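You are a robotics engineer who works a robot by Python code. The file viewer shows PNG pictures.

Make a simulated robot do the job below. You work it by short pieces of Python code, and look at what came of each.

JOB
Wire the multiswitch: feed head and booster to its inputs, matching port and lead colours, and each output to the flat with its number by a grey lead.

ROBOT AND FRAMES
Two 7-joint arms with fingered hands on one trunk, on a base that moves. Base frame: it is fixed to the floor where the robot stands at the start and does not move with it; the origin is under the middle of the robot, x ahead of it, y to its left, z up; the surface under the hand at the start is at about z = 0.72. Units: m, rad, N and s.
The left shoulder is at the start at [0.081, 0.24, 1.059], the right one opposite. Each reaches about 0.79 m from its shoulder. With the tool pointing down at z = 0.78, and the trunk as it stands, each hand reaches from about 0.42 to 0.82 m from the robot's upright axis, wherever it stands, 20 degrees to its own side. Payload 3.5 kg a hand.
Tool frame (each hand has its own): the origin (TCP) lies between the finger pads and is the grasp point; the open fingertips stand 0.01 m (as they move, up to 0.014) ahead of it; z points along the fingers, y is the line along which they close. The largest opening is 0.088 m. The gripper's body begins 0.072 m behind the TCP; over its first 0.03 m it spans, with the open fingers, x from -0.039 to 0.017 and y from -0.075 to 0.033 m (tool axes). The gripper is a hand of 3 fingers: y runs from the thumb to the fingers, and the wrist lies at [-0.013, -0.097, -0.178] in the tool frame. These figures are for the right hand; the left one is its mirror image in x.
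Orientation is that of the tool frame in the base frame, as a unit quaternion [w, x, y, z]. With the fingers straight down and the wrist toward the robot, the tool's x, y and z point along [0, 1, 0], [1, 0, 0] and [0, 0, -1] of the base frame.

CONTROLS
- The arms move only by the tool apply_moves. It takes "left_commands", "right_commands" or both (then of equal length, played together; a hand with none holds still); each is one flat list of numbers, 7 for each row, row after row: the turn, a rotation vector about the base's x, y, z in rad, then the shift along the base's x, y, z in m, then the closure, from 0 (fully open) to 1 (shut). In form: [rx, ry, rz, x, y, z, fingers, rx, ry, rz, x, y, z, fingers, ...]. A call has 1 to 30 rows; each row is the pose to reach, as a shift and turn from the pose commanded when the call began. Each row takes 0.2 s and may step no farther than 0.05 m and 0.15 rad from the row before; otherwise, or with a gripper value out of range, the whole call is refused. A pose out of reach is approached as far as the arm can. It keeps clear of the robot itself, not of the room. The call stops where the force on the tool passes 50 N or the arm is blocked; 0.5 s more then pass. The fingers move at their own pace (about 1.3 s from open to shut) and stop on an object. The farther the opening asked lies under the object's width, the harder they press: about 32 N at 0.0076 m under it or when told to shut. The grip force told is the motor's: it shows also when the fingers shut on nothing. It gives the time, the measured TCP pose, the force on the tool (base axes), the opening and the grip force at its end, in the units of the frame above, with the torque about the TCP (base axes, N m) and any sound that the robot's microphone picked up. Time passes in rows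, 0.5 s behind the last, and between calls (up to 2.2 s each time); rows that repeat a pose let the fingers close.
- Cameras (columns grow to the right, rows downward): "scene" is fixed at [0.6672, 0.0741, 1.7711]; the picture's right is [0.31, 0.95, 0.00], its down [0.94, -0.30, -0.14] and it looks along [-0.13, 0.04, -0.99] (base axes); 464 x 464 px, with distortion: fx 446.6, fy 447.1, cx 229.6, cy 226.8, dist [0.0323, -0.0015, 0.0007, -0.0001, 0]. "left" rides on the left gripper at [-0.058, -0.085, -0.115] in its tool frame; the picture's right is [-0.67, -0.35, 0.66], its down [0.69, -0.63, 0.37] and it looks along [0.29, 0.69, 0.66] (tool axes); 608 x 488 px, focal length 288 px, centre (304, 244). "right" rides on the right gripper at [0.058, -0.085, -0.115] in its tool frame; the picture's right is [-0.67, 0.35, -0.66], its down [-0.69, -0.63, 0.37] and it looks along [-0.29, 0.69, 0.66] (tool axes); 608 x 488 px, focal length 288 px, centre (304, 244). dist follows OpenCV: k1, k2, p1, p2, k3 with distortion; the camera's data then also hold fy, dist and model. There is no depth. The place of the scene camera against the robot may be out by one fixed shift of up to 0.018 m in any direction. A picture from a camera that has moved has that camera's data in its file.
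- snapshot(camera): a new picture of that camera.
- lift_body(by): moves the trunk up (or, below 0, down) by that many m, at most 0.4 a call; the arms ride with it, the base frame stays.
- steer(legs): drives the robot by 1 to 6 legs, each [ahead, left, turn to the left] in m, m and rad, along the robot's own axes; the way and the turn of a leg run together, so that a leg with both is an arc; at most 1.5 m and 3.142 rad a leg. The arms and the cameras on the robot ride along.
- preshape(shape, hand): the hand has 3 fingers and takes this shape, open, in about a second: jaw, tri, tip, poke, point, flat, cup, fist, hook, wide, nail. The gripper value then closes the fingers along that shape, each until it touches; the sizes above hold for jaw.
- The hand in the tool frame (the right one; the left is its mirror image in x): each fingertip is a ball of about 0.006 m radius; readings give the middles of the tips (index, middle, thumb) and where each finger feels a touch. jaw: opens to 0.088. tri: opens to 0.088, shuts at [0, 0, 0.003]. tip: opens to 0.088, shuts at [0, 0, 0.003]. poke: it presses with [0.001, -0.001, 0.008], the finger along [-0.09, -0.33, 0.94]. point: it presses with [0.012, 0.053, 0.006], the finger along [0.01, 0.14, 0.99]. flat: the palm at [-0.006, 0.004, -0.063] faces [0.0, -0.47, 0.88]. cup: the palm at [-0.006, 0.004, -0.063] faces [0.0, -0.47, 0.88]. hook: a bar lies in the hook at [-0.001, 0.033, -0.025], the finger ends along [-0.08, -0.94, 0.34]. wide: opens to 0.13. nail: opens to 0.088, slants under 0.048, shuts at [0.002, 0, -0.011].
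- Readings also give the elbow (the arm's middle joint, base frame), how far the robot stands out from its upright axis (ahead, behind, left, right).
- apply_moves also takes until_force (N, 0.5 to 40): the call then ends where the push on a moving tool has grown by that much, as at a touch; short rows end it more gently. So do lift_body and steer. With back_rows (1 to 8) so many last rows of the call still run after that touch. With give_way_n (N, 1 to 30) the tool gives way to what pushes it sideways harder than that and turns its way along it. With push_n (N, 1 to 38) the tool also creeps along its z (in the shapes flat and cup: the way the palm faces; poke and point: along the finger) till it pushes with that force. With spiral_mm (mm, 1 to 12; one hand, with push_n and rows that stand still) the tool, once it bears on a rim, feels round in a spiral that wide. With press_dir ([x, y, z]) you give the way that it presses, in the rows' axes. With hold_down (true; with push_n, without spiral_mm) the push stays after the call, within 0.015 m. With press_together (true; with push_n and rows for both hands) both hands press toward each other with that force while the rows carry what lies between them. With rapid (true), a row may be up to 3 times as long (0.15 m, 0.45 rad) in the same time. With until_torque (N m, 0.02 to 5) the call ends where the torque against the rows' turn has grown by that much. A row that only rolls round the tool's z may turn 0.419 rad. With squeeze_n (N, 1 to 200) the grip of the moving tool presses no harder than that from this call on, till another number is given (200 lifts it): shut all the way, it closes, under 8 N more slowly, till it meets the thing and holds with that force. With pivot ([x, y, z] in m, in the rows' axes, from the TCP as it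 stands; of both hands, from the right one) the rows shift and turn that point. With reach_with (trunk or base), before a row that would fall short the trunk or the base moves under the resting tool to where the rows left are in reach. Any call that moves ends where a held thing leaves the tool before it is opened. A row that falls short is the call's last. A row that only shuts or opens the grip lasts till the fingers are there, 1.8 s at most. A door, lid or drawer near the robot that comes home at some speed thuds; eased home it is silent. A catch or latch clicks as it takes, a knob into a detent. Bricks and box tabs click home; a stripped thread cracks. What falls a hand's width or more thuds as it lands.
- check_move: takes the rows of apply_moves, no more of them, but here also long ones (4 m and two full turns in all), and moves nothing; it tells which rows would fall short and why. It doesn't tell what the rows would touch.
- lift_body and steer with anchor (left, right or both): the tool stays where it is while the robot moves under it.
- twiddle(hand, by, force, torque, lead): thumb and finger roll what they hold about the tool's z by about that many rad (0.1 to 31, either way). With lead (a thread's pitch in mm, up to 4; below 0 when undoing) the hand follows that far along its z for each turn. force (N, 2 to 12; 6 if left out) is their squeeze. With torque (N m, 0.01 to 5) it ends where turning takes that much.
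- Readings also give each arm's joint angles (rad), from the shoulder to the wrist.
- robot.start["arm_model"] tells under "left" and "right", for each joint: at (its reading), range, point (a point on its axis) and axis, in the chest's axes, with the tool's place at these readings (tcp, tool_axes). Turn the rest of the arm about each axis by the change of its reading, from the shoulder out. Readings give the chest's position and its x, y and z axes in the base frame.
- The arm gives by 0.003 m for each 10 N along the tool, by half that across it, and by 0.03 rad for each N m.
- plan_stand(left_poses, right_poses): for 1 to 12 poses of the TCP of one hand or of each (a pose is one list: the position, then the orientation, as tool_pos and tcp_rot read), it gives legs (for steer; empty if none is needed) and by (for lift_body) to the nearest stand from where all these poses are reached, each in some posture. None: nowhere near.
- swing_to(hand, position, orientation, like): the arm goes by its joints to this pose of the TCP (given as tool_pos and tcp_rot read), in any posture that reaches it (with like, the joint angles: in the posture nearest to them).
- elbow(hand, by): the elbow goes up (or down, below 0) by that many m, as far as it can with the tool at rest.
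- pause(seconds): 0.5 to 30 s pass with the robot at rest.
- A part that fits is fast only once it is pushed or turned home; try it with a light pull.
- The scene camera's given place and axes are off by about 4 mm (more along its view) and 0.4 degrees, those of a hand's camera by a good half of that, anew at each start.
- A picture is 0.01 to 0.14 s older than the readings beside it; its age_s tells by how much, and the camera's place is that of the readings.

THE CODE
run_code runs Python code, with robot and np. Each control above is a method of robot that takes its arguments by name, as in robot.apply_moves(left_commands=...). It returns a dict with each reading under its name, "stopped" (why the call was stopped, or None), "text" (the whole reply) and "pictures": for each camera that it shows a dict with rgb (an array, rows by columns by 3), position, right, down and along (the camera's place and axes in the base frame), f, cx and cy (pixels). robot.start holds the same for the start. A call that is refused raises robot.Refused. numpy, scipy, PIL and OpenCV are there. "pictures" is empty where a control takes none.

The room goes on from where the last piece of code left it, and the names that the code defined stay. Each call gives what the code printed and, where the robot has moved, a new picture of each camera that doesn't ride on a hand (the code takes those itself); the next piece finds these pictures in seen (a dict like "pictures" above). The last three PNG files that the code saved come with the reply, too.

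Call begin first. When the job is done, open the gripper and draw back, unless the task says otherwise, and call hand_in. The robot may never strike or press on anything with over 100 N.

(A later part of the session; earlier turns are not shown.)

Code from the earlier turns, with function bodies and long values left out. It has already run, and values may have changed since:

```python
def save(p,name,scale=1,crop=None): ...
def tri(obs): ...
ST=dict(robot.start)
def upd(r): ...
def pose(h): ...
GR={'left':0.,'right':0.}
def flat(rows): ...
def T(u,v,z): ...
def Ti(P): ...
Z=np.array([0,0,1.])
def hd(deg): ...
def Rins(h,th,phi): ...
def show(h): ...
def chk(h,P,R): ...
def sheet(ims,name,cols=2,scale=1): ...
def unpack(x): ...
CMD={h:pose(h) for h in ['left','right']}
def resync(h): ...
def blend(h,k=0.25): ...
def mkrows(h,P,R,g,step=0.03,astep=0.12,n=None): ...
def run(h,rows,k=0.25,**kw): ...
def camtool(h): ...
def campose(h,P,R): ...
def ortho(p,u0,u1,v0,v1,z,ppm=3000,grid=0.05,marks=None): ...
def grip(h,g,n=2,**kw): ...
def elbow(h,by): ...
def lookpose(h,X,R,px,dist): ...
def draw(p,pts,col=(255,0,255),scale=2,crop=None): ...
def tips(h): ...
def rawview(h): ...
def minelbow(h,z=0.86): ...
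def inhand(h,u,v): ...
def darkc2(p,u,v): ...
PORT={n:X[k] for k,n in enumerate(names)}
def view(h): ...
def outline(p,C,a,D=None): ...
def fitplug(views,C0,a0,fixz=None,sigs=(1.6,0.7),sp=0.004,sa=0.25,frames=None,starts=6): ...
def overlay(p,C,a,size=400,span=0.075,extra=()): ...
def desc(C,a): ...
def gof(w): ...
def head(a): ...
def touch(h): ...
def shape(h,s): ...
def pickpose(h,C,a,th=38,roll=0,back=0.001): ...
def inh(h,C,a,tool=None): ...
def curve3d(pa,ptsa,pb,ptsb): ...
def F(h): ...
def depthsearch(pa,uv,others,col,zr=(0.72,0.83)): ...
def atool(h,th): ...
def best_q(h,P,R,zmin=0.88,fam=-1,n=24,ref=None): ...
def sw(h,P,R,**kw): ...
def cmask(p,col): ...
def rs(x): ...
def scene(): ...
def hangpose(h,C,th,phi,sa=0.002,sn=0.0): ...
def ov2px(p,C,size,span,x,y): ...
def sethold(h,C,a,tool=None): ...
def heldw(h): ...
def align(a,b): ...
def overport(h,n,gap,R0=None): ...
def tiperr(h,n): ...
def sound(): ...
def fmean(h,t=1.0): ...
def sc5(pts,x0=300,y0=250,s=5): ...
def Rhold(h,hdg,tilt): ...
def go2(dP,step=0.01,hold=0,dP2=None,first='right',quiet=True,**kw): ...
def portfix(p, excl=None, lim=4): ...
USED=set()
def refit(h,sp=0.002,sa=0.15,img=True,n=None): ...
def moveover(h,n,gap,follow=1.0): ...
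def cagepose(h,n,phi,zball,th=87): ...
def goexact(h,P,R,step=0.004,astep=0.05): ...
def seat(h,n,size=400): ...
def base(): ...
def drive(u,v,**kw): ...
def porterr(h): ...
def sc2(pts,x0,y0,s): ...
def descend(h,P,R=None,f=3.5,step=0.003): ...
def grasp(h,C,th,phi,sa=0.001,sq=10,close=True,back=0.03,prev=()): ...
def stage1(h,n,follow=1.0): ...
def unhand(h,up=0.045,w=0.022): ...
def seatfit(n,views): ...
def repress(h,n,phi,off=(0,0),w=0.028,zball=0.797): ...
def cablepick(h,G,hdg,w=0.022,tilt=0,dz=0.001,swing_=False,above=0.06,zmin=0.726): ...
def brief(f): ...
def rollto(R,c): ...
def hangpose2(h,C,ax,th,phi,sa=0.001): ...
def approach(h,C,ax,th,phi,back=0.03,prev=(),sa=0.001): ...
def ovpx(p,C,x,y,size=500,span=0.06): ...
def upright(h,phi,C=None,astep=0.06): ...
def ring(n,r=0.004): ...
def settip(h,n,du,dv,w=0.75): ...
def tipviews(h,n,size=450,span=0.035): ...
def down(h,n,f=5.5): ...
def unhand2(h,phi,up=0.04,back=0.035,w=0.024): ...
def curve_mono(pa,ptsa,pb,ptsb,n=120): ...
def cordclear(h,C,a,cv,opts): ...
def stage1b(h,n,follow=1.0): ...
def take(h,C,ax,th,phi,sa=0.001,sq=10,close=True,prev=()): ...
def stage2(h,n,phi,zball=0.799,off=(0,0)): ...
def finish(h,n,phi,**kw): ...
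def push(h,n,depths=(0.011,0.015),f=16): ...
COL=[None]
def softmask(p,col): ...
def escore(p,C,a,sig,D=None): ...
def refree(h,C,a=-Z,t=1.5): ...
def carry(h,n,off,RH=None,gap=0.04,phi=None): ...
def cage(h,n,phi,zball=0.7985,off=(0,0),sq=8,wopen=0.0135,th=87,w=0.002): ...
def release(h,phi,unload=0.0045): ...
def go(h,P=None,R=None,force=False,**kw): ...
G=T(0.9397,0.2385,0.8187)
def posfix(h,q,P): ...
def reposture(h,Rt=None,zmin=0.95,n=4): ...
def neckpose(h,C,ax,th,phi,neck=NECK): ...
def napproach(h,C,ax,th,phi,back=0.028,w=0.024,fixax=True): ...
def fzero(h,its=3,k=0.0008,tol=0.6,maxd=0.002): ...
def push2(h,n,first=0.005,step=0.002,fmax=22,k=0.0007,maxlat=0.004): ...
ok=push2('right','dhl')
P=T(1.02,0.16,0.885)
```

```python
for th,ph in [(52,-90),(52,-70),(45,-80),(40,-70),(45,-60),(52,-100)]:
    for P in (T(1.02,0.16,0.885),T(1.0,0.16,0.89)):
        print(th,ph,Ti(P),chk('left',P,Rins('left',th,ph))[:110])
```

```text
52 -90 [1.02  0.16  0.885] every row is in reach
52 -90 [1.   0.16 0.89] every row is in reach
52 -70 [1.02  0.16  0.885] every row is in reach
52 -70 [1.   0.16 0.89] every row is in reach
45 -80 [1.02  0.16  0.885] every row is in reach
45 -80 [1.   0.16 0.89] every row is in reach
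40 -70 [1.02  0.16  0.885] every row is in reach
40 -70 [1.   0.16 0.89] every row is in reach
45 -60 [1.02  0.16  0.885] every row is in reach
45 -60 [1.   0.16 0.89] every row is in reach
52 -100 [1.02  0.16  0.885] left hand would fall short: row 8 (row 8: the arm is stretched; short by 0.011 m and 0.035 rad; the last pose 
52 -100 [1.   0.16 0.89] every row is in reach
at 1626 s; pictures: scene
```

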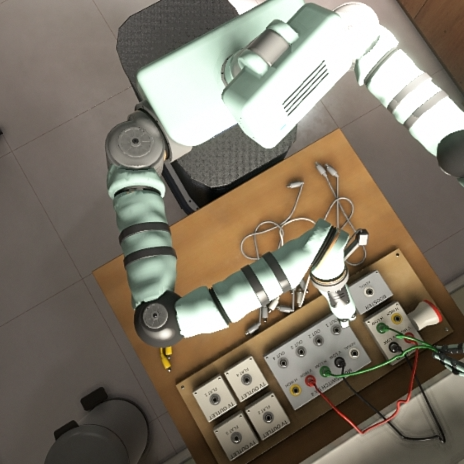

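```python
r=go('left',T(1.02,0.16,0.885),Rins('left',52,-88),step=0.008,until_force=3); print(F('left'),touch('left'))
sheet([view('right'),view('left')],'r.png',2)
```

```text
left T [1.0202 0.16   0.8857] F [-1.2 -0.4 -0.5] w 0.0001 gf 4.5 q [ 1.87  0.59 -0.99  0.76  1.72 -1.01  1.06] el [0.66 0.4  0.97] stop None
[-1.2 -0.4 -0.5] None
at 1632 s; pictures: scene, r.png
```

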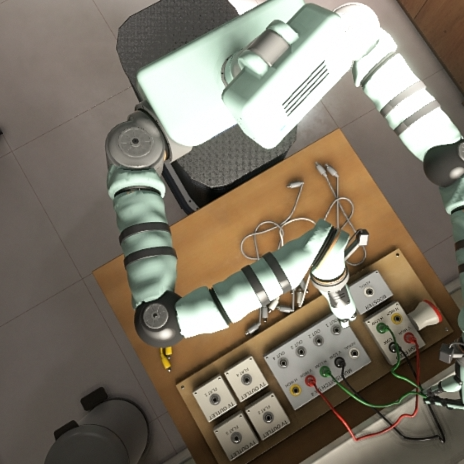

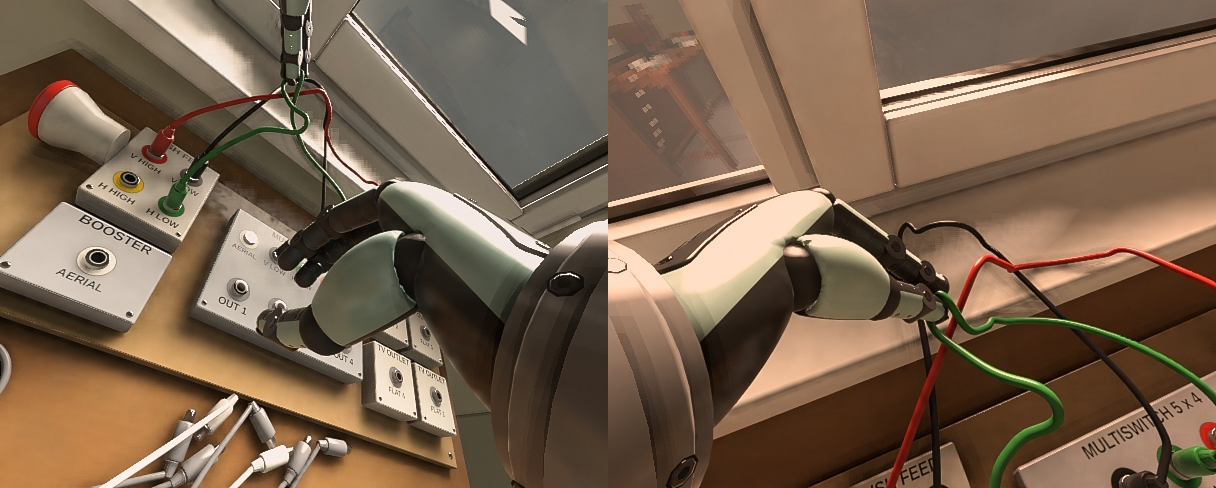

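```python
r=go('left',T(1.027,0.155,0.875),step=0.005,until_force=3,quiet=True)
grip('left',gof(0.03),n=4); print(F('left'),touch('left'))
a_=view('left'); b_=view('right')
sheet([a_,b_],'r.png',2)
```

```text
[-0.4  0.2  0.2] None
at 1635 s; pictures: scene, r.png
```

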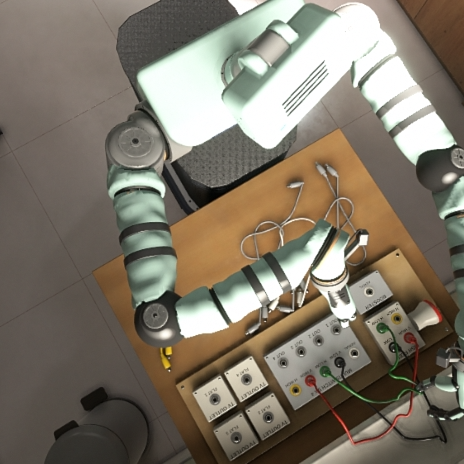

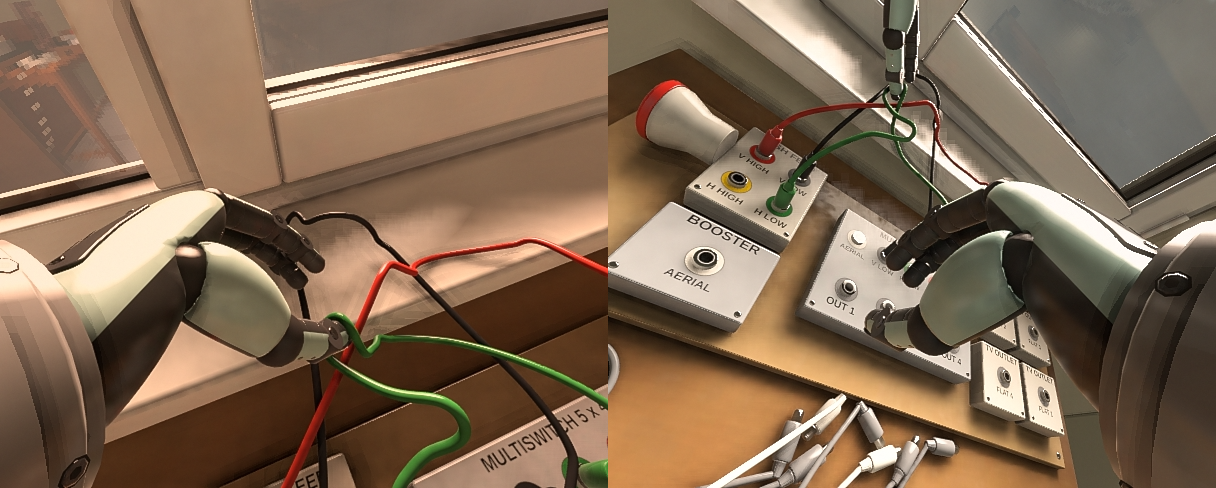

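```python
R=CMD['left'][1]
r=go('left',CMD['left'][0]-0.03*R[:,2]+T(0.003,0,0),step=0.004,until_force=2.5,quiet=True); print(F('left'),r['stopped'])
a_=view('left'); b_=view('right')
sheet([a_,b_],'r.png',2)
```

```text
[ 0.1 -0.1 -0.1] None
at 1637 s; pictures: scene, r.png
```

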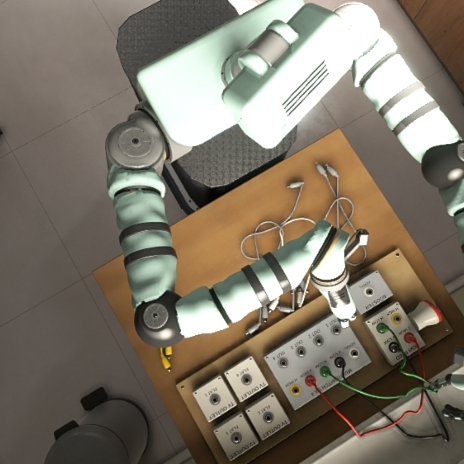

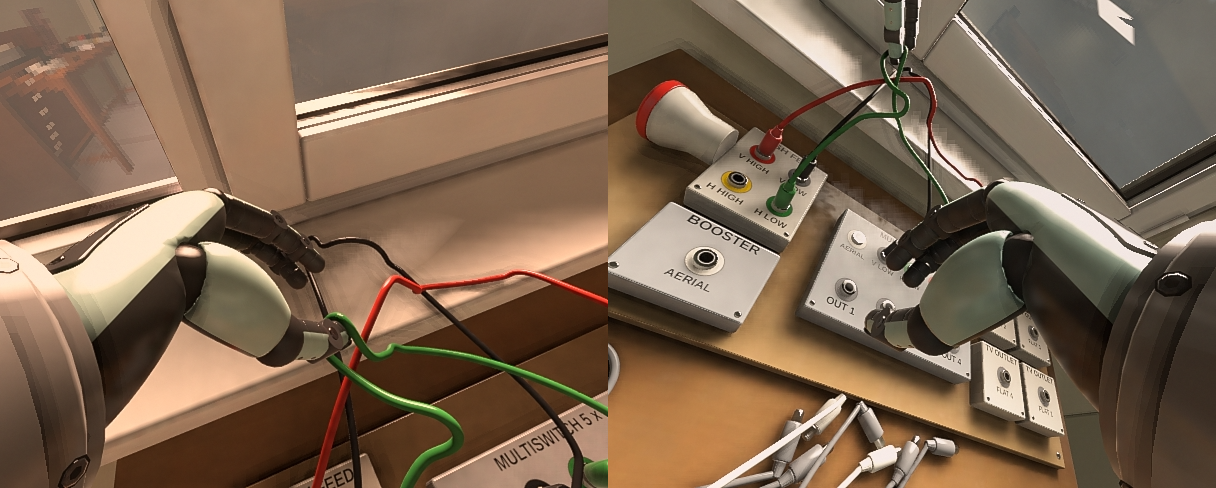

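```python
grip('left',gof(0.055),n=4)
r=go('left',CMD['left'][0]+T(0.005,0.025,-0.005),step=0.004,until_force=2.0,quiet=True); print(F('left'),r['stopped'],Ti(pose('left')[0]))
a_=view('left'); b_=view('right')
sheet([a_,b_],'r.png',2)
```

```text
[-0.1  0.6 -1.1] None [1.0348 0.1989 0.8929]
at 1641 s; pictures: scene, r.png
```

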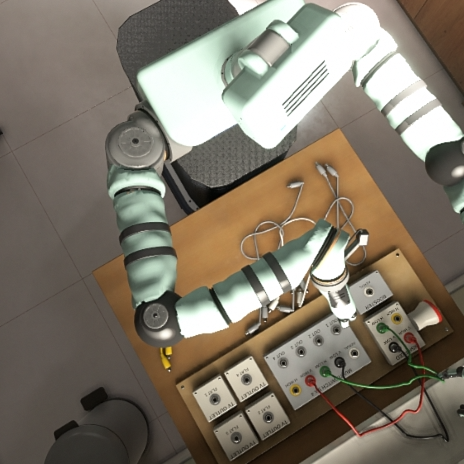

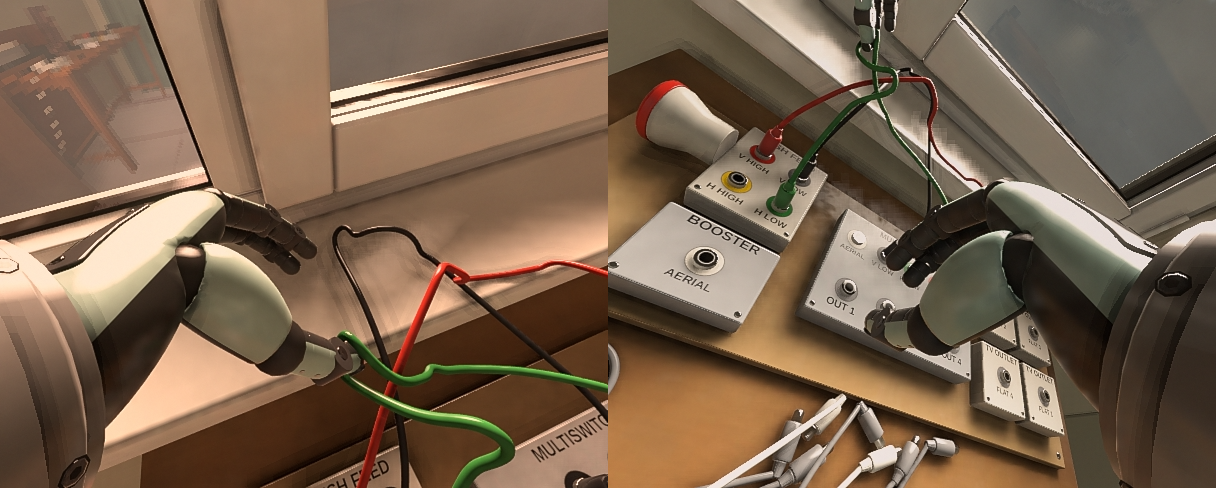

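```python
R=CMD['left'][1]
r=go('left',CMD['left'][0]-0.035*R[:,2],step=0.003,until_force=2.0,quiet=True); print(F('left'),r['stopped'],Ti(pose('left')[0]))
a_=view('left'); b_=view('right')
sheet([a_,b_],'r.png',2)
```

```text
[-0.1 -0.3 -0.4] None [1.035  0.2198 0.9216]
at 1643 s; pictures: scene, r.png
```

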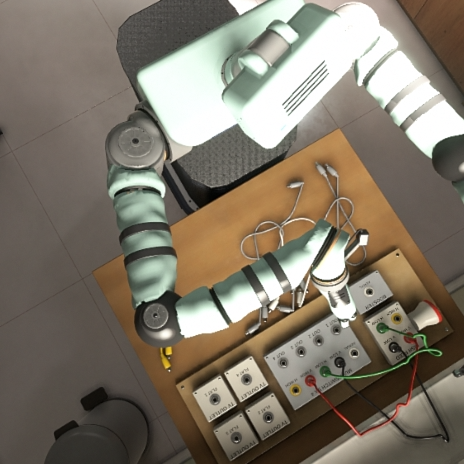

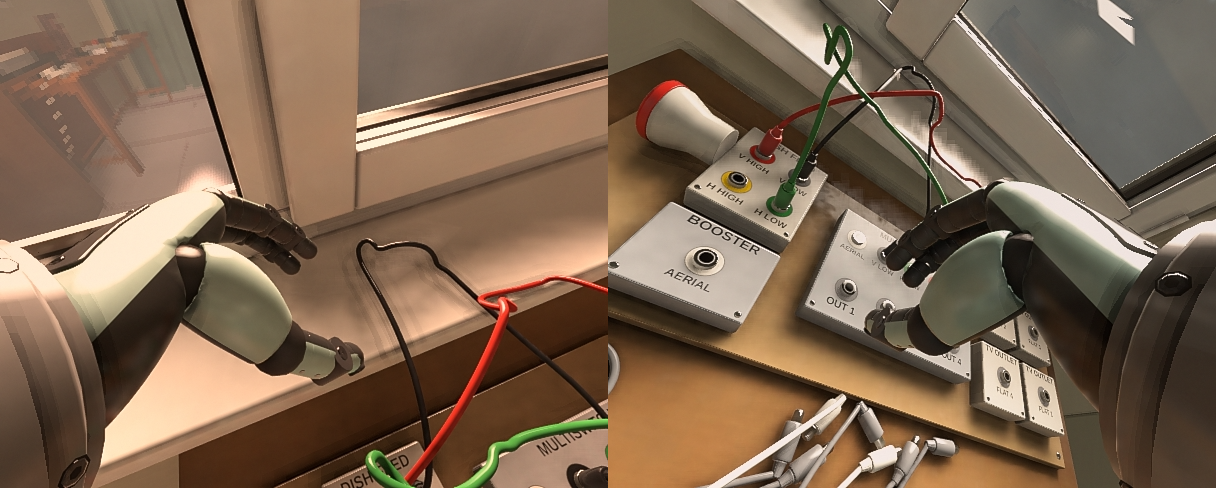

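```python
go('left',T(1.02,0.27,0.99),step=0.015,quiet=True)
go('left',T(0.88,0.32,0.98),Rins('left',60,-65),step=0.02,quiet=True)
vL=view('left'); vR=view('right'); vS=scene()
sheet([vL,vR],'r.png',2); save(vS['rgb'],'s.png',3,(250,260,464,464)) if False else None
```

```text
at 1649 s; pictures: scene, r.png
```

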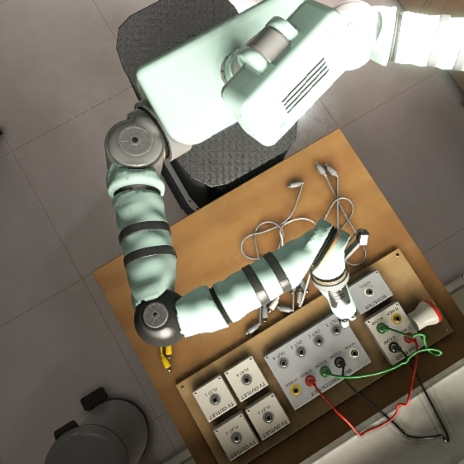

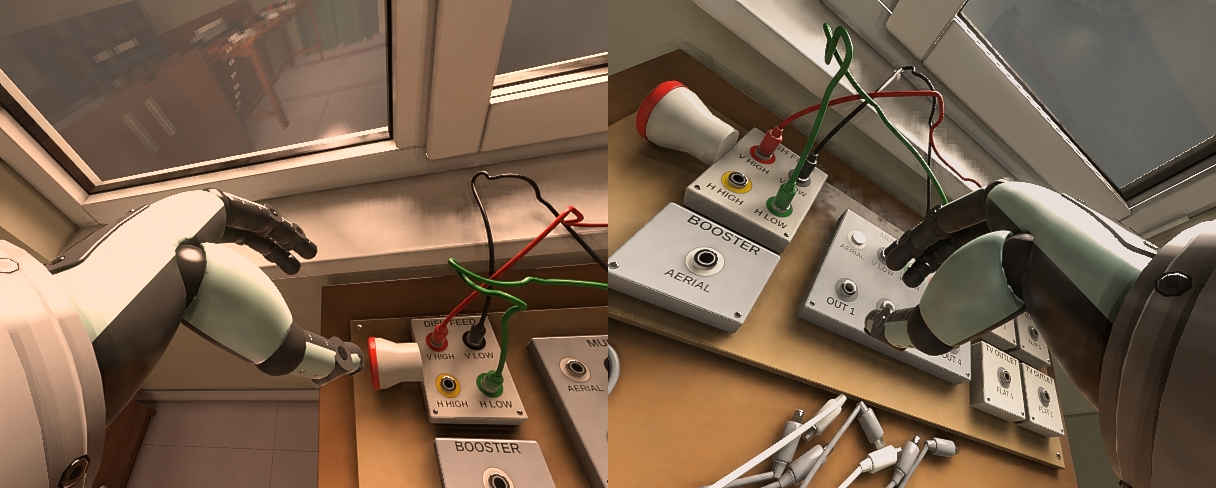

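```python
for uv in [(452,262),(470,277),(500,283),(524,305),(509,315),(560,283),(600,286)]:
    X,c=depthsearch(vL,uv,[vR,vS],'g',(0.78,1.0)); print(uv,Ti(X),round(c,1))
COL[0]=None
ims=seatfit('dhl',[portfix(vL),portfix(vR)]); sheet(ims,'r.png',2)
```

```text
(452, 262) [0.9659 0.2209 0.8865] -1.9
(470, 277) [0.9474 0.212  0.8885] -1.5
(500, 283) [0.9445 0.1891 0.881 ] -1.3
(524, 305) [0.9072 0.1943 0.911 ] -0.2
(509, 315) [0.9116 0.1962 0.889 ] -0.4
(560, 283) [0.9495 0.1396 0.867 ] -1.0
(600, 286) [0.9453 0.1133 0.8655] -1.5
dhl centre over socket [-0.8  0.8 12.6] tilt 1.5 5.5
at 1649 s; pictures: r.png
```

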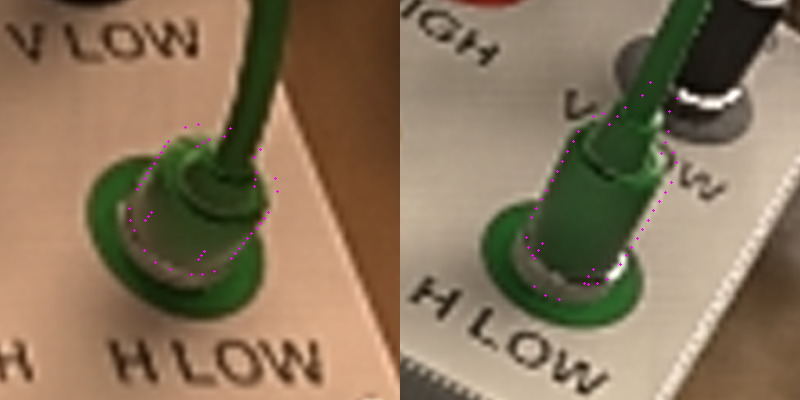

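```python
upd(robot.lift_body(by=0.07)); resync('left'); resync('right'); show('left'); show('right')
go('left',T(0.74,0.28,1.02),Rins('left',65,-50),step=0.03,quiet=True)
go('right',T(0.68,-0.08,0.93),Rins('right',75,80),step=0.03,quiet=True)
go('right',T(0.62,-0.17,0.88),Rins('right',85,80),step=0.03)
vR=view('right'); vS=scene(); vL=view('left')
sheet([vL,vR],'r.png',2)
save(ortho(vS,0.45,0.80,-0.33,0.37,0.724,ppm=1800),'o.png')
```

```text
left T [0.8816 0.3204 1.0491] F [ 0.5 -0.7  0.7] w 0.0565 gf 0.1 q [ 1.72  1.16 -0.96  1.62  1.63 -1.51  1.94] el [0.56 0.56 1.11] stop None
right T [0.793  0.1097 0.9429] F [-0.  -0.6 -0.9] w 0.0243 gf 0.1 q [ 1.96  0.8  -1.39  1.82  1.6  -1.78  2.29] el [ 0.6  -0.18  1.13] stop None
right T [ 0.6206 -0.1697  0.8805] F [ 0.6  0.5 -0.5] w 0.0243 gf 0.1 q [ 0.03  1.68  0.22  2.52  1.42 -1.39  1.72] el [ 0.33 -0.4   1.08] stop None
at 1661 s; pictures: scene, r.png, o.png
```

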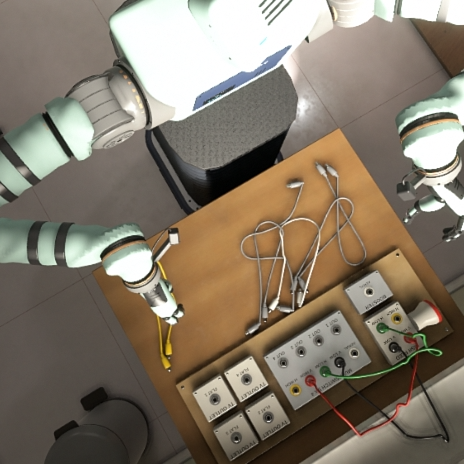

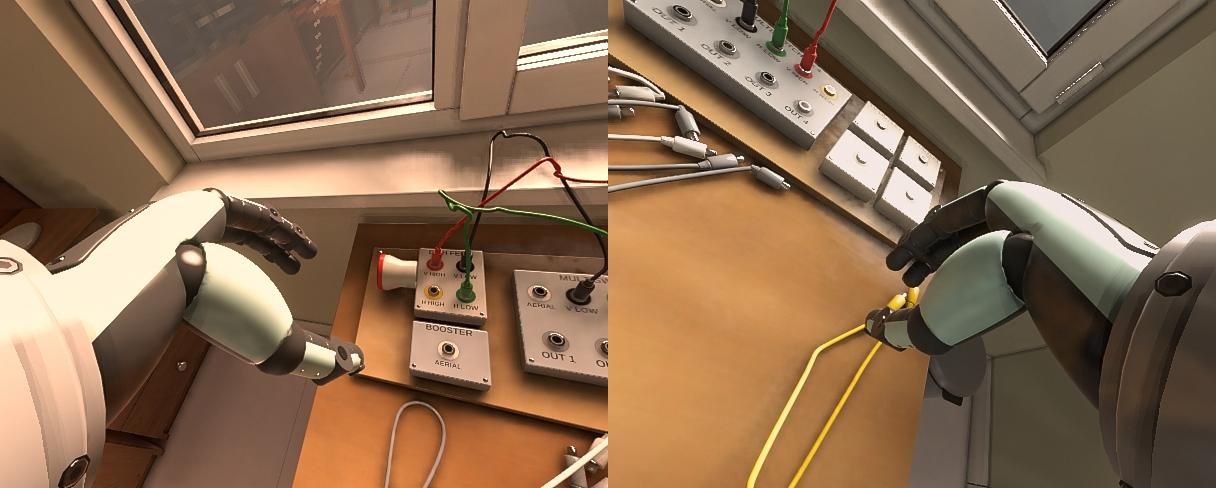

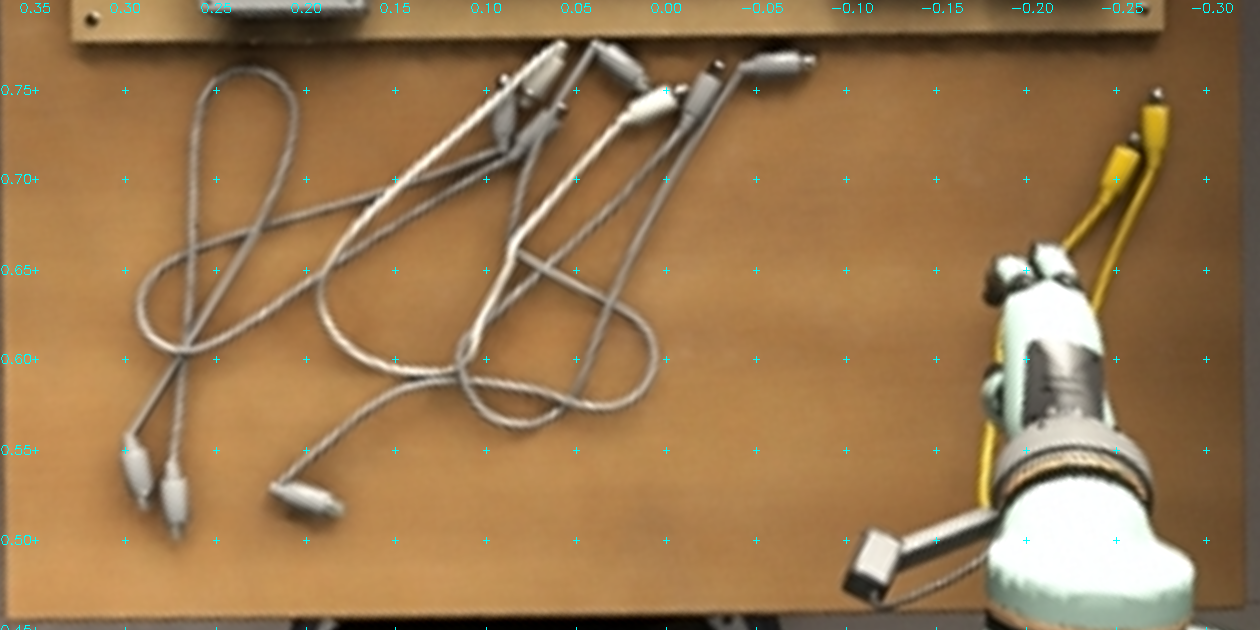

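```python
vR1=vR
go('right',T(0.52,-0.09,0.85),Rins('right',85,80),step=0.03,quiet=True)
vR2=view('right'); vS=scene()
save(vR2,'r.png',1.5)
G=T(0.54,-0.177,0.73)
for hdg in (-5,10,25,175,160):
    b=best_q('right',G,Rins('right',90,hdg),zmin=0.9)
    print(hdg,None if b is None else (np.round(b[1],2),np.round(b[2],2),np.round(b[3],2)))
save(ortho(vS,0.45,0.80,-0.33,0.0,0.724,ppm=2000),'o.png')
```

```text
REFUSED right hand would fall short: row 2, 3, 4, 5, 6, 7, 8 (row 2: joint 1, 4 at its end (1 is at the shoulder); short by 0.014 m and 0.0 rad; the last pose is in reach with the trunk moved by 0.15 m; with reach_with the robot looks for a place from which the rows are in reach)
Traceback (most recent call last):
  File "code311", line 2, in <module>
    go('right',T(0.52,-0.09,0.85),Rins('right',85,80),step=0.03,quiet=True)
    ~~^^^^^^^^^^^^^^^^^^^^^^^^^^^^^^^^^^^^^^^^^^^^^^^^^^^^^^^^^^^^^^^^^^^^^
  File "code251", line 6, in go
    if 'every row' not in c: print('REFUSED',c); raise RuntimeError('short')
                                                 ^^^^^^^^^^^^^^^^^^^^^^^^^^^
RuntimeError: short
at 1661 s; pictures: scene
```

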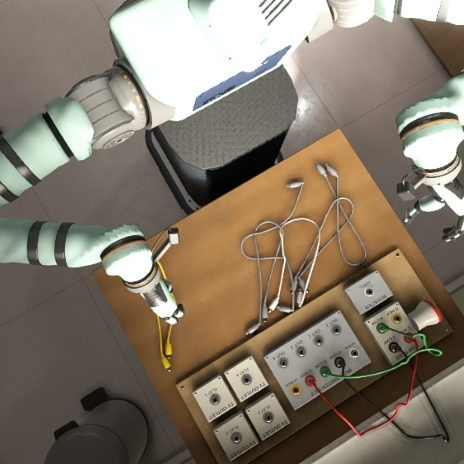

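```python
vR1=vR
go('right',T(0.66,-0.10,0.88),Rins('right',85,80),step=0.03,quiet=True)
drive(0.10,0.10)
G=T(0.54,-0.177,0.73)
for hdg in (-5,10,25,175,160):
    b=best_q('right',G,Rins('right',90,hdg),zmin=0.9)
    print(hdg,None if b is None else (np.round(b[1],2),np.round(b[2],2),np.round(b[3],2)))
vR2=view('right'); vS=scene(); show('right')
save(vR2,'r.png',1.5)
```

```text
base [0.0987 0.0976 0.218 ] None
-5 (np.float64(0.32), array([ 1.91,  0.93, -2.17,  1.98,  1.93, -1.68, -2.68]), array([ 0.48, -0.27,  1.12]))
10 (np.float64(0.37), array([ 1.21,  1.07, -1.32,  2.09,  1.9 , -2.5 , -2.61]), array([ 0.42, -0.34,  0.98]))
25 (np.float64(0.08), array([ 0.84,  0.99, -0.9 ,  2.17,  1.76, -2.78, -2.85]), array([ 0.36, -0.35,  0.91]))
175 (np.float64(0.67), array([ 0.54,  1.2 , -0.46,  1.84,  2.1 , -1.33, -0.68]), array([ 0.29, -0.41,  0.94]))
160 (np.float64(0.57), array([ 0.39,  1.13, -0.29,  1.94,  1.88, -1.28, -0.4 ]), array([ 0.26, -0.4 ,  0.92]))
right T [ 0.5489 -0.1404  0.8784] F [ 0.6  0.2 -0.4] w 0.0243 gf 0.0 q [ 0.8   1.3  -0.41  2.47  1.53 -1.95  2.  ] el [ 0.33 -0.41  0.99] stop None
at 1665 s; pictures: scene, r.png
```

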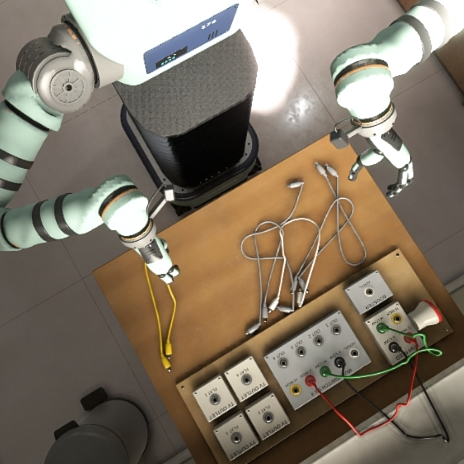

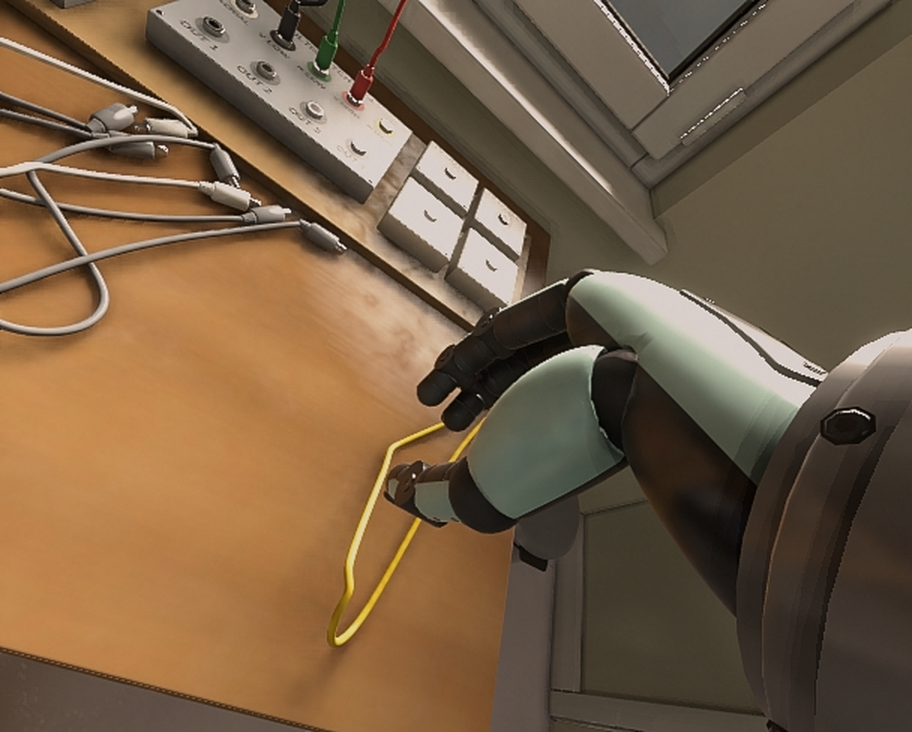

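```python
pts=sc2([(440,427),(415,436),(391,447),(382,478),(368,512),(356,543),(349,570),(349,592),(339,612),(332,632),(338,643),(352,627),(385,578),(410,535)],0,0,1.5)
cv=[]
for uv in pts:
    X,c=depthsearch(vR2,uv,[vR1,vS],'y',(0.72,0.77)); cv.append(X); print(np.round(uv),Ti(X),round(c,1))
sheet([draw(vR1,cv,scale=1),draw(vS,cv,scale=3,crop=(100,220,250,380))],'r.png',2)
```

```text
[293. 284.] [ 0.6632 -0.2219  0.72  ] -1.4
[276. 290.] [ 0.6391 -0.1996  0.727 ] -1.8
[260. 298.] [ 0.6188 -0.1828  0.7305] -0.6
[254. 318.] [ 0.5988 -0.188   0.7215] -0.4
[245. 341.] [ 0.5721 -0.1861  0.7235] 3.7
[237. 362.] [ 0.5377 -0.1678  0.77  ] 9.0
[232. 380.] [ 0.5288 -0.1767  0.751 ] 9.5
[232. 394.] [ 0.5249 -0.1937  0.72  ] 8.7
[226. 408.] [ 0.5132 -0.1919  0.72  ] 9.1
[221. 421.] [ 0.5028 -0.192   0.72  ] 8.9
[225. 428.] [ 0.4988 -0.1978  0.72  ] 7.1
[234. 418.] [ 0.5085 -0.203   0.72  ] 4.9
[256. 385.] [ 0.54   -0.2143  0.72  ] -1.8
[273. 356.] [ 0.5712 -0.222   0.722 ] -2.2
at 1665 s; pictures: r.png
```

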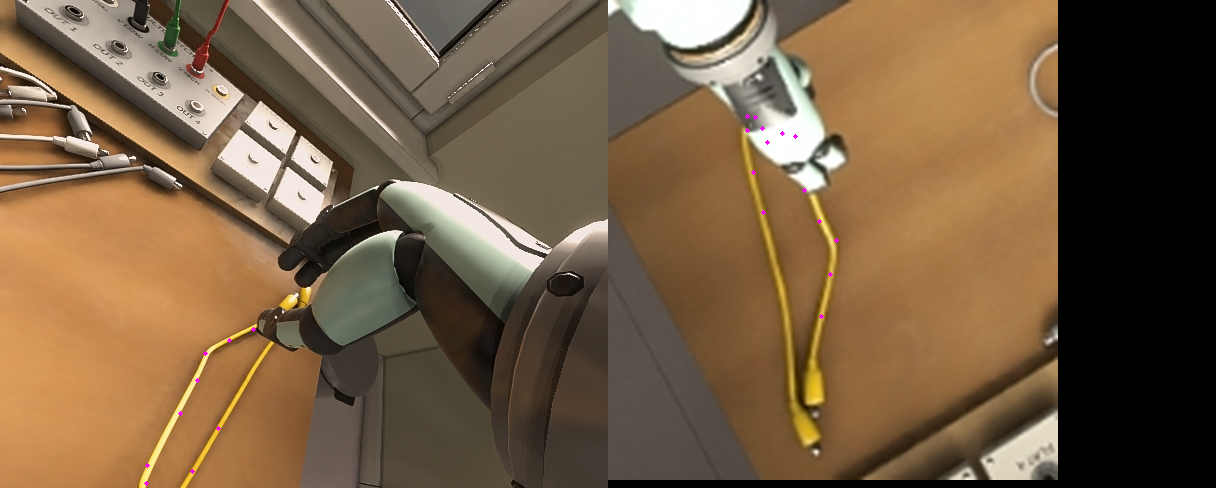

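```python
go('right',T(0.55,-0.18,0.86),Rins('right',90,130),step=0.03,quiet=True)
go('right',T(0.555,-0.18,0.80),Rins('right',90,178),step=0.03)
vR3=view('right')
cv=[]
for uv in pts:
    X,c=depthsearch(vR2,uv,[vR3],'y',(0.72,0.76)); cv.append(X); print(np.round(uv),Ti(X),round(c,1))
save(draw(vR3,cv,scale=2),'r.png')
```

```text
right T [ 0.5554 -0.1801  0.8008] F [-0.8 -0.1  1. ] w 0.0243 gf 0.0 q [ 0.57  1.09 -0.19  1.85  2.24 -1.75 -0.45] el [ 0.3  -0.39  0.92] stop None
[293. 284.] [ 0.6577 -0.2178  0.728 ] -1.3
[276. 290.] [ 0.6409 -0.201   0.724 ] -1.0
[260. 298.] [ 0.6235 -0.1861  0.722 ] -0.5
[254. 318.] [ 0.5917 -0.1819  0.737 ] -0.5
[245. 341.] [ 0.5627 -0.1762  0.749 ] -0.5
[237. 362.] [ 0.5409 -0.172   0.759 ] -0.6
[232. 380.] [ 0.5267 -0.1732  0.76  ] 5.1
[232. 394.] [ 0.5172 -0.1774  0.76  ] 5.6
[226. 408.] [ 0.5072 -0.1758  0.76  ] -1.4
[221. 421.] [ 0.4993 -0.1795  0.751 ] -1.9
[225. 428.] [ 0.4963 -0.1868  0.746 ] -1.7
[234. 418.] [ 0.5081 -0.2016  0.723 ] -1.5
[256. 385.] [ 0.5395 -0.2133  0.722 ] -2.1
[273. 356.] [ 0.5704 -0.221   0.724 ] -1.9
at 1672 s; pictures: scene, r.png
```

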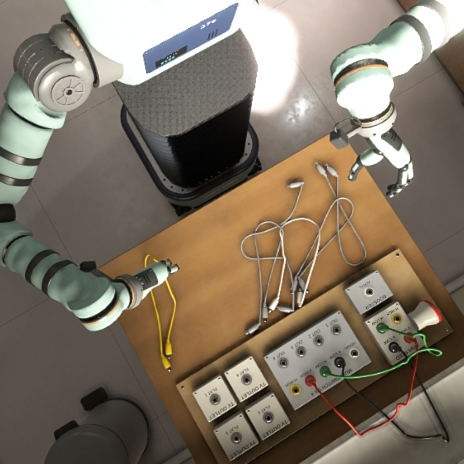

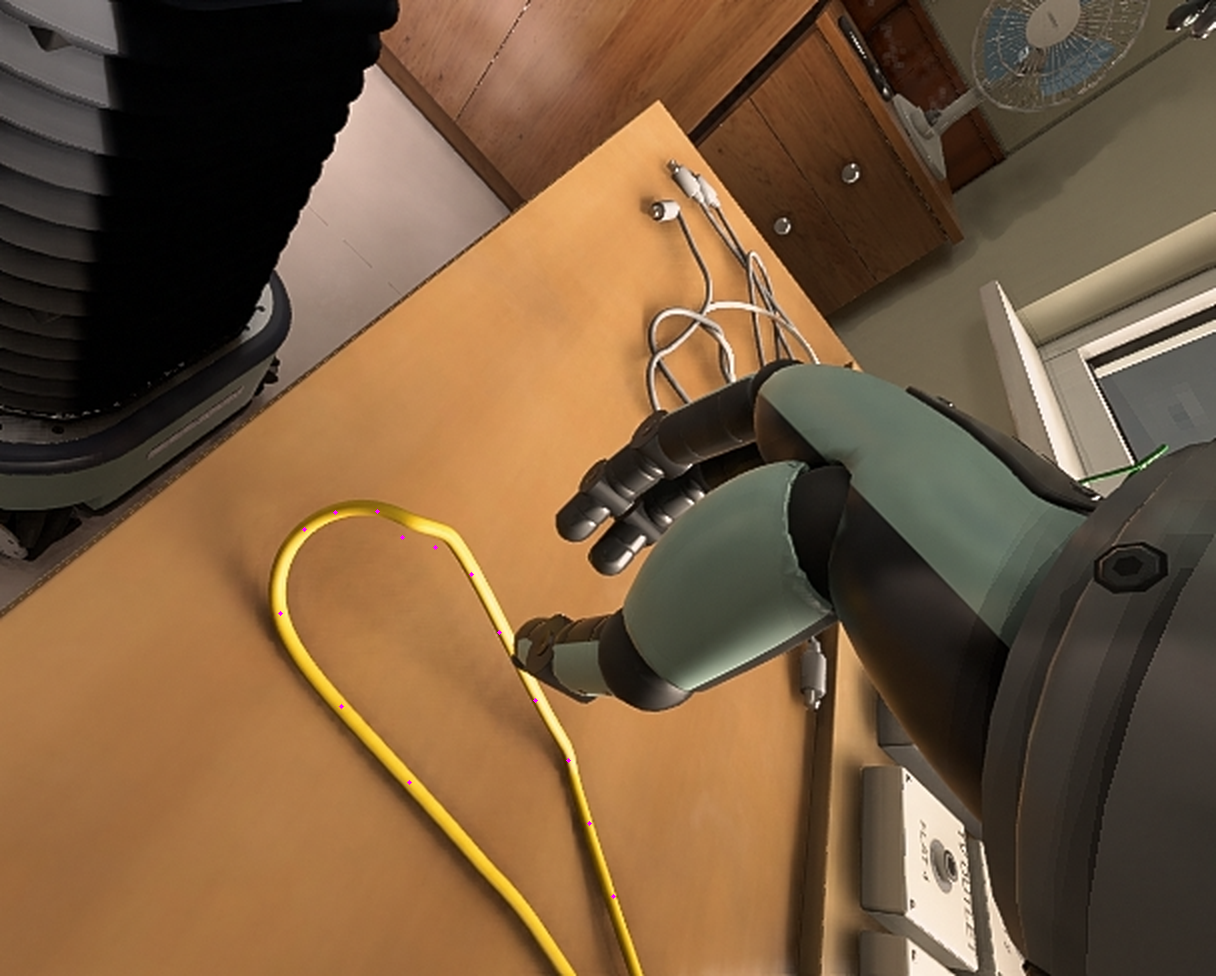

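```python
def pinch(h,G,R,back=0.025,w=0.02,sq=5,dz=0.001,pre=True):
    P=G-dz*R[:,2]
    if pre: go(h,P-back*R[:,2],R,g=gof(w),step=0.015,quiet=True)
    GR[h]=gof(w)
    r=go(h,P,R,step=0.004,until_force=3.5,quiet=True)
    v0=view(h)
    grip(h,1.0,n=4,squeeze_n=sq); show(h); print(touch(h),ST[h+'_fingertips']); return v0
G=T(0.553,-0.174,0.7535)
v0=pinch('right',G,Rins('right',72,170))
v1=view('right')
sheet([overlay(v,G,None,450,0.09,[G]) for v in (v0,v1)],'r.png',2)
```

```text
right T [ 0.5532 -0.1739  0.7542] F [-0.8  0.6 -0.5] w 0.0 gf 4.9 q [ 0.66  1.03 -0.36  1.62  2.34 -1.81 -0.3 ] el [ 0.33 -0.37  0.91] stop None
None [[0.0083, 0.0008, 0.0028], [-0.0065, 0.002, 0.0051], [-0.0007, -0.0084, 0.0035]]
at 1678 s; pictures: scene, r.png
```

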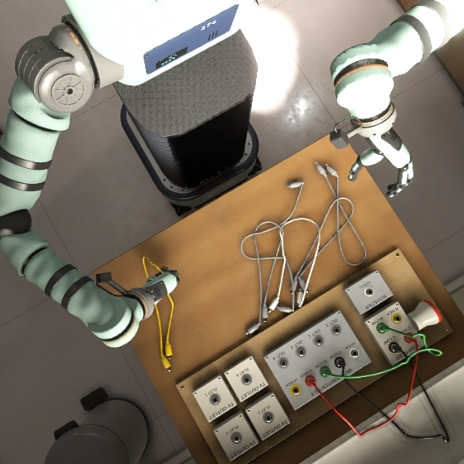

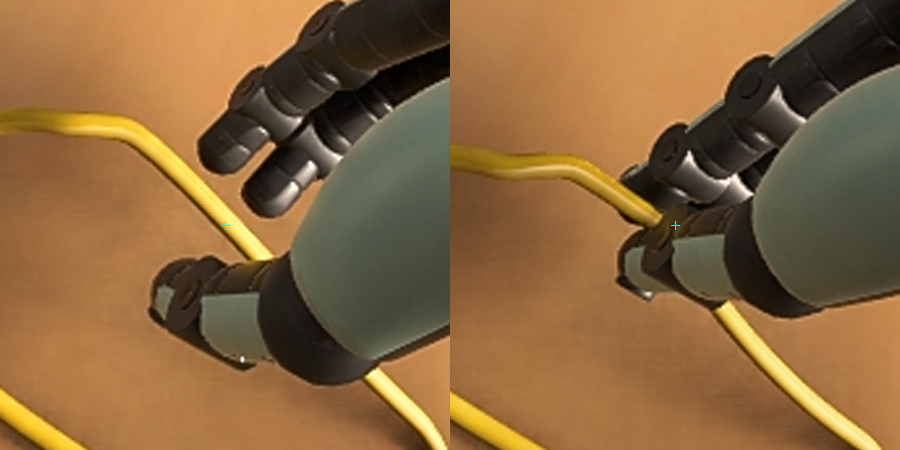

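```python
go('right',T(0.59,-0.175,0.83),step=0.01,quiet=True)
v1=view('right')
go('right',T(0.62,-0.16,0.90),Rins('right',85,175),step=0.012)
v2=view('right')
sheet([v1,v2],'r.png',2)
```

```text
right T [ 0.6184 -0.1599  0.9004] F [ 0.7 -0.3 -1. ] w 0.0 gf 4.5 q [ 1.03  1.12 -0.39  1.6   2.49 -1.93 -0.2 ] el [ 0.38 -0.37  0.99] stop None
at 1686 s; pictures: scene, r.png
```

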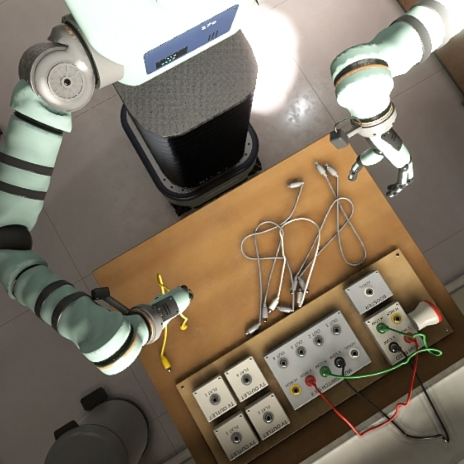

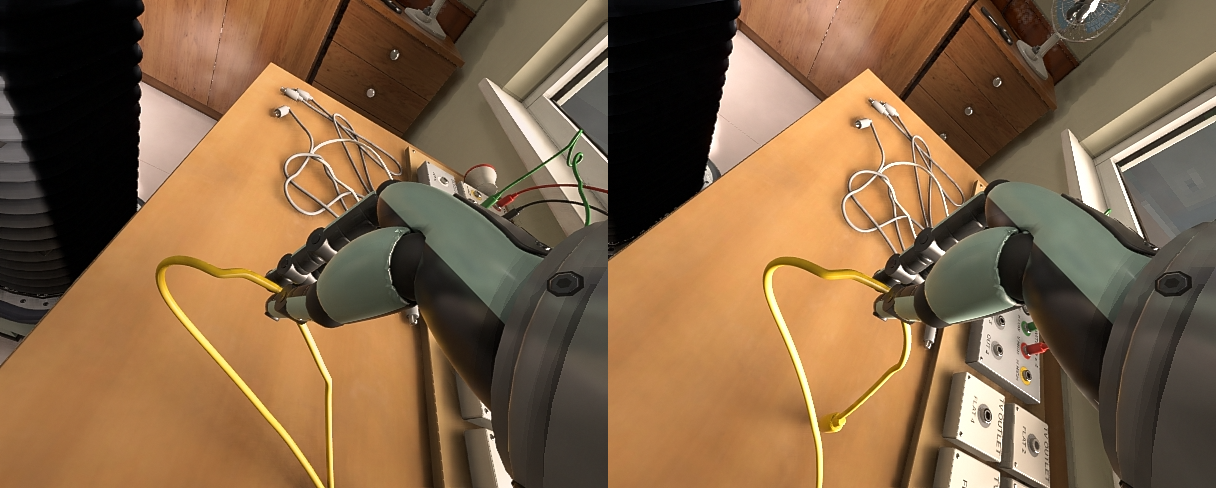

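```python
X,r=tri([(vR1,429,132),(vR2,436.3,124.3)]); print(Ti(X),r)
X,r=tri([(vR1,443,187),(vR2,(665+.5)/1.5,258/1.5)]); print(Ti(X),r)
def feas(h,P,R,b,dz=0,zmin=0.9):
    b0=base(); d=T(b[0]-b0[0],b[1]-b0[1],dz)
    q=best_q(h,P-d,R,zmin=zmin-dz,n=12)
    return None if q is None else 'm %.2f q %s el %s'%(q[1],np.round(q[2],2),np.round(q[3]+Ti(d),2))
for b in [(0.21,0.0),(0.21,-0.07)]:
    for ph in (-55,-70,-90):
        print(b,ph,feas('left',PORT['hh']+0.04*Z,Rins('left',80,ph),b,-0.07))
for b in [(0.21,0.0),(0.21,-0.07)]:
    for ph in (120,150,180):
        print(b,ph,feas('right',T(0.86,-0.2,0.98),Rins('right',70,ph),b,-0.07))
```

```text
[ 1.2237 -0.4256  0.8285] [[0.0, -0.0], [-0.0, -0.1]]
[ 0.9668 -0.3971  0.848 ] [[-4.1, 0.3], [3.6, -0.4]]
(0.21, 0.0) -55 m 0.52 q [ 1.88  0.12 -1.38  0.59  1.46 -1.56  2.09] el [0.6  0.13 0.99]
(0.21, 0.0) -70 m 0.61 q [ 1.72  0.21 -1.06  0.8   1.19 -1.55  1.83] el [0.61 0.17 0.96]
(0.21, 0.0) -90 m 0.73 q [ 1.72  0.33 -1.15  0.89  1.33 -1.29  1.41] el [0.62 0.2  0.97]
(0.21, -0.07) -55 m 0.76 q [ 1.67  0.36 -1.07  0.97  1.25 -1.78  2.15] el [0.62 0.14 0.96]
(0.21, -0.07) -70 m 0.73 q [ 1.5   0.33 -0.73  1.07  1.02 -1.74  1.76] el [0.61 0.15 0.91]
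(0.21, -0.07) -90 m 0.89 q [ 1.56  0.49 -0.94  1.11  1.25 -1.41  1.37] el [0.62 0.19 0.94]
(0.21, 0.0) 120 m 0.79 q [ 1.52  0.88 -0.39  1.17  2.07 -1.91  0.73] el [ 0.58 -0.38  0.98]
(0.21, 0.0) 150 m 0.47 q [ 1.77  0.71 -0.43  0.57  2.39 -2.28  0.23] el [ 0.61 -0.32  1.03]
(0.21, 0.0) 180 None
(0.21, -0.07) 120 m 0.90 q [ 1.56  0.76 -0.42  1.21  1.96 -1.87  0.84] el [ 0.6  -0.42  0.98]
(0.21, -0.07) 150 m 0.63 q [ 1.75  0.58 -0.31  0.67  2.22 -2.23  0.33] el [ 0.62 -0.35  1.02]
(0.21, -0.07) 180 None
at 1686 s; pictures: none, as the robot has not moved
```

```python
go('right',T(0.66,-0.18,1.0),Rins('right',88,160),step=0.012,astep=0.06,quiet=True)
go('right',T(0.70,-0.17,1.14),Rins('right',85,130),step=0.012,astep=0.06)
drive(0.15,-0.03,anchor='right')
show('right'); show('left')
vR=view('right'); vL=view('left'); sheet([vL,vR],'r.png',2)
```

```text
right T [ 0.6993 -0.1698  1.1393] F [-0.5  1.1 -0.8] w 0.0 gf 4.4 q [ 1.75  1.17 -0.63  1.22  2.38 -2.02  0.55] el [ 0.43 -0.33  1.14] stop None
base [ 0.1498 -0.0283  0.222 ] None
right T [ 0.6996 -0.1689  1.1387] F [-0.6  0.  -1. ] w 0.0 gf 5.1 q [ 1.82  1.09 -0.7   1.58  2.29 -1.9   0.93] el [ 0.49 -0.43  1.14] stop None
left T [0.6783 0.1121 1.0198] F [0.1 0.1 0.4] w 0.0565 gf 0.1 q [ 1.91  1.22 -1.19  2.2   1.83 -1.99  2.9 ] el [0.48 0.39 1.16] stop None
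at 1703 s; pictures: scene, r.png
```

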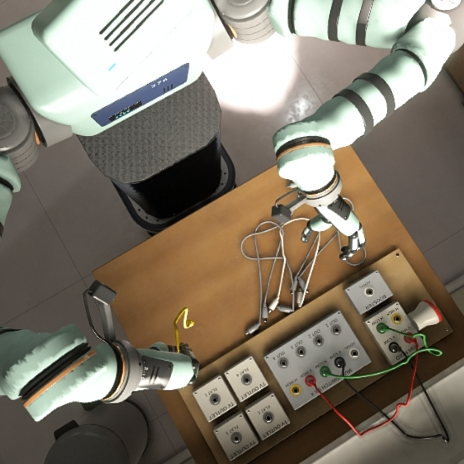

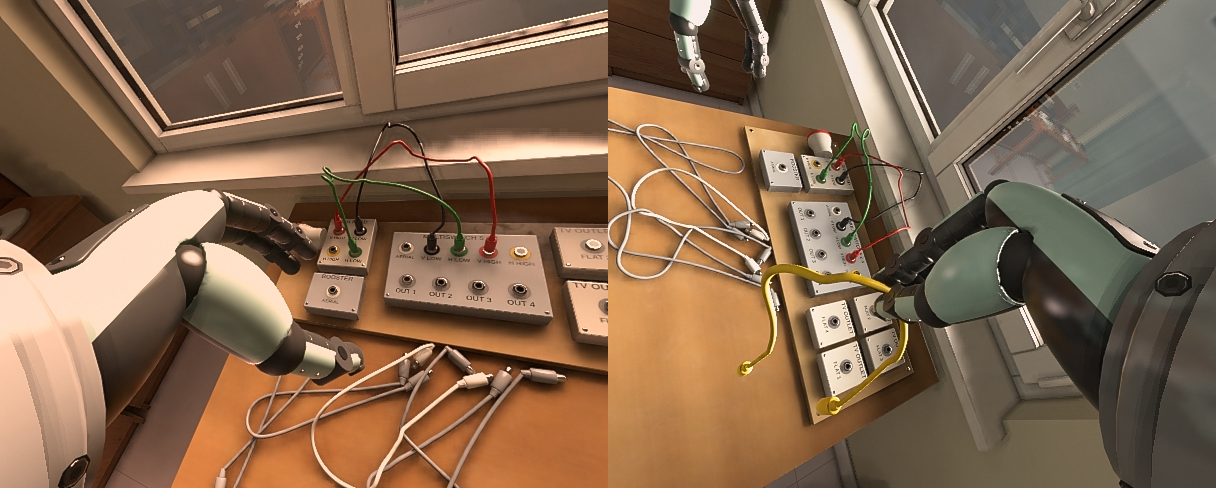

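```python
vS=scene(); COL[0]='y'
X,r=tri([(vR,137,369),(vS,190,324)]); print(Ti(X),r)
Pl=X+T(-0.0,0.10,0.03); R=Rins('left',68,-75); print(chk('left',Pl,R))
go('left',Pl,R,g=gof(0.024),step=0.025)
upd(robot.pause(seconds=1.5))
vR=view('right'); vL=view('left'); sheet([vL,vR],'r.png',2)
```

```text
[ 0.6802 -0.1669  0.8586] [[0.6, 0.3], [0.1, -0.3]]
every row is in reach
left T [ 0.6805 -0.0671  0.8883] F [-0.  -0.1 -0.8] w 0.0234 gf 0.0 q [ 1.7   0.67 -1.29  1.95  1.35 -1.77  2.63] el [0.55 0.27 1.06] stop None
at 1715 s; pictures: scene, r.png
```

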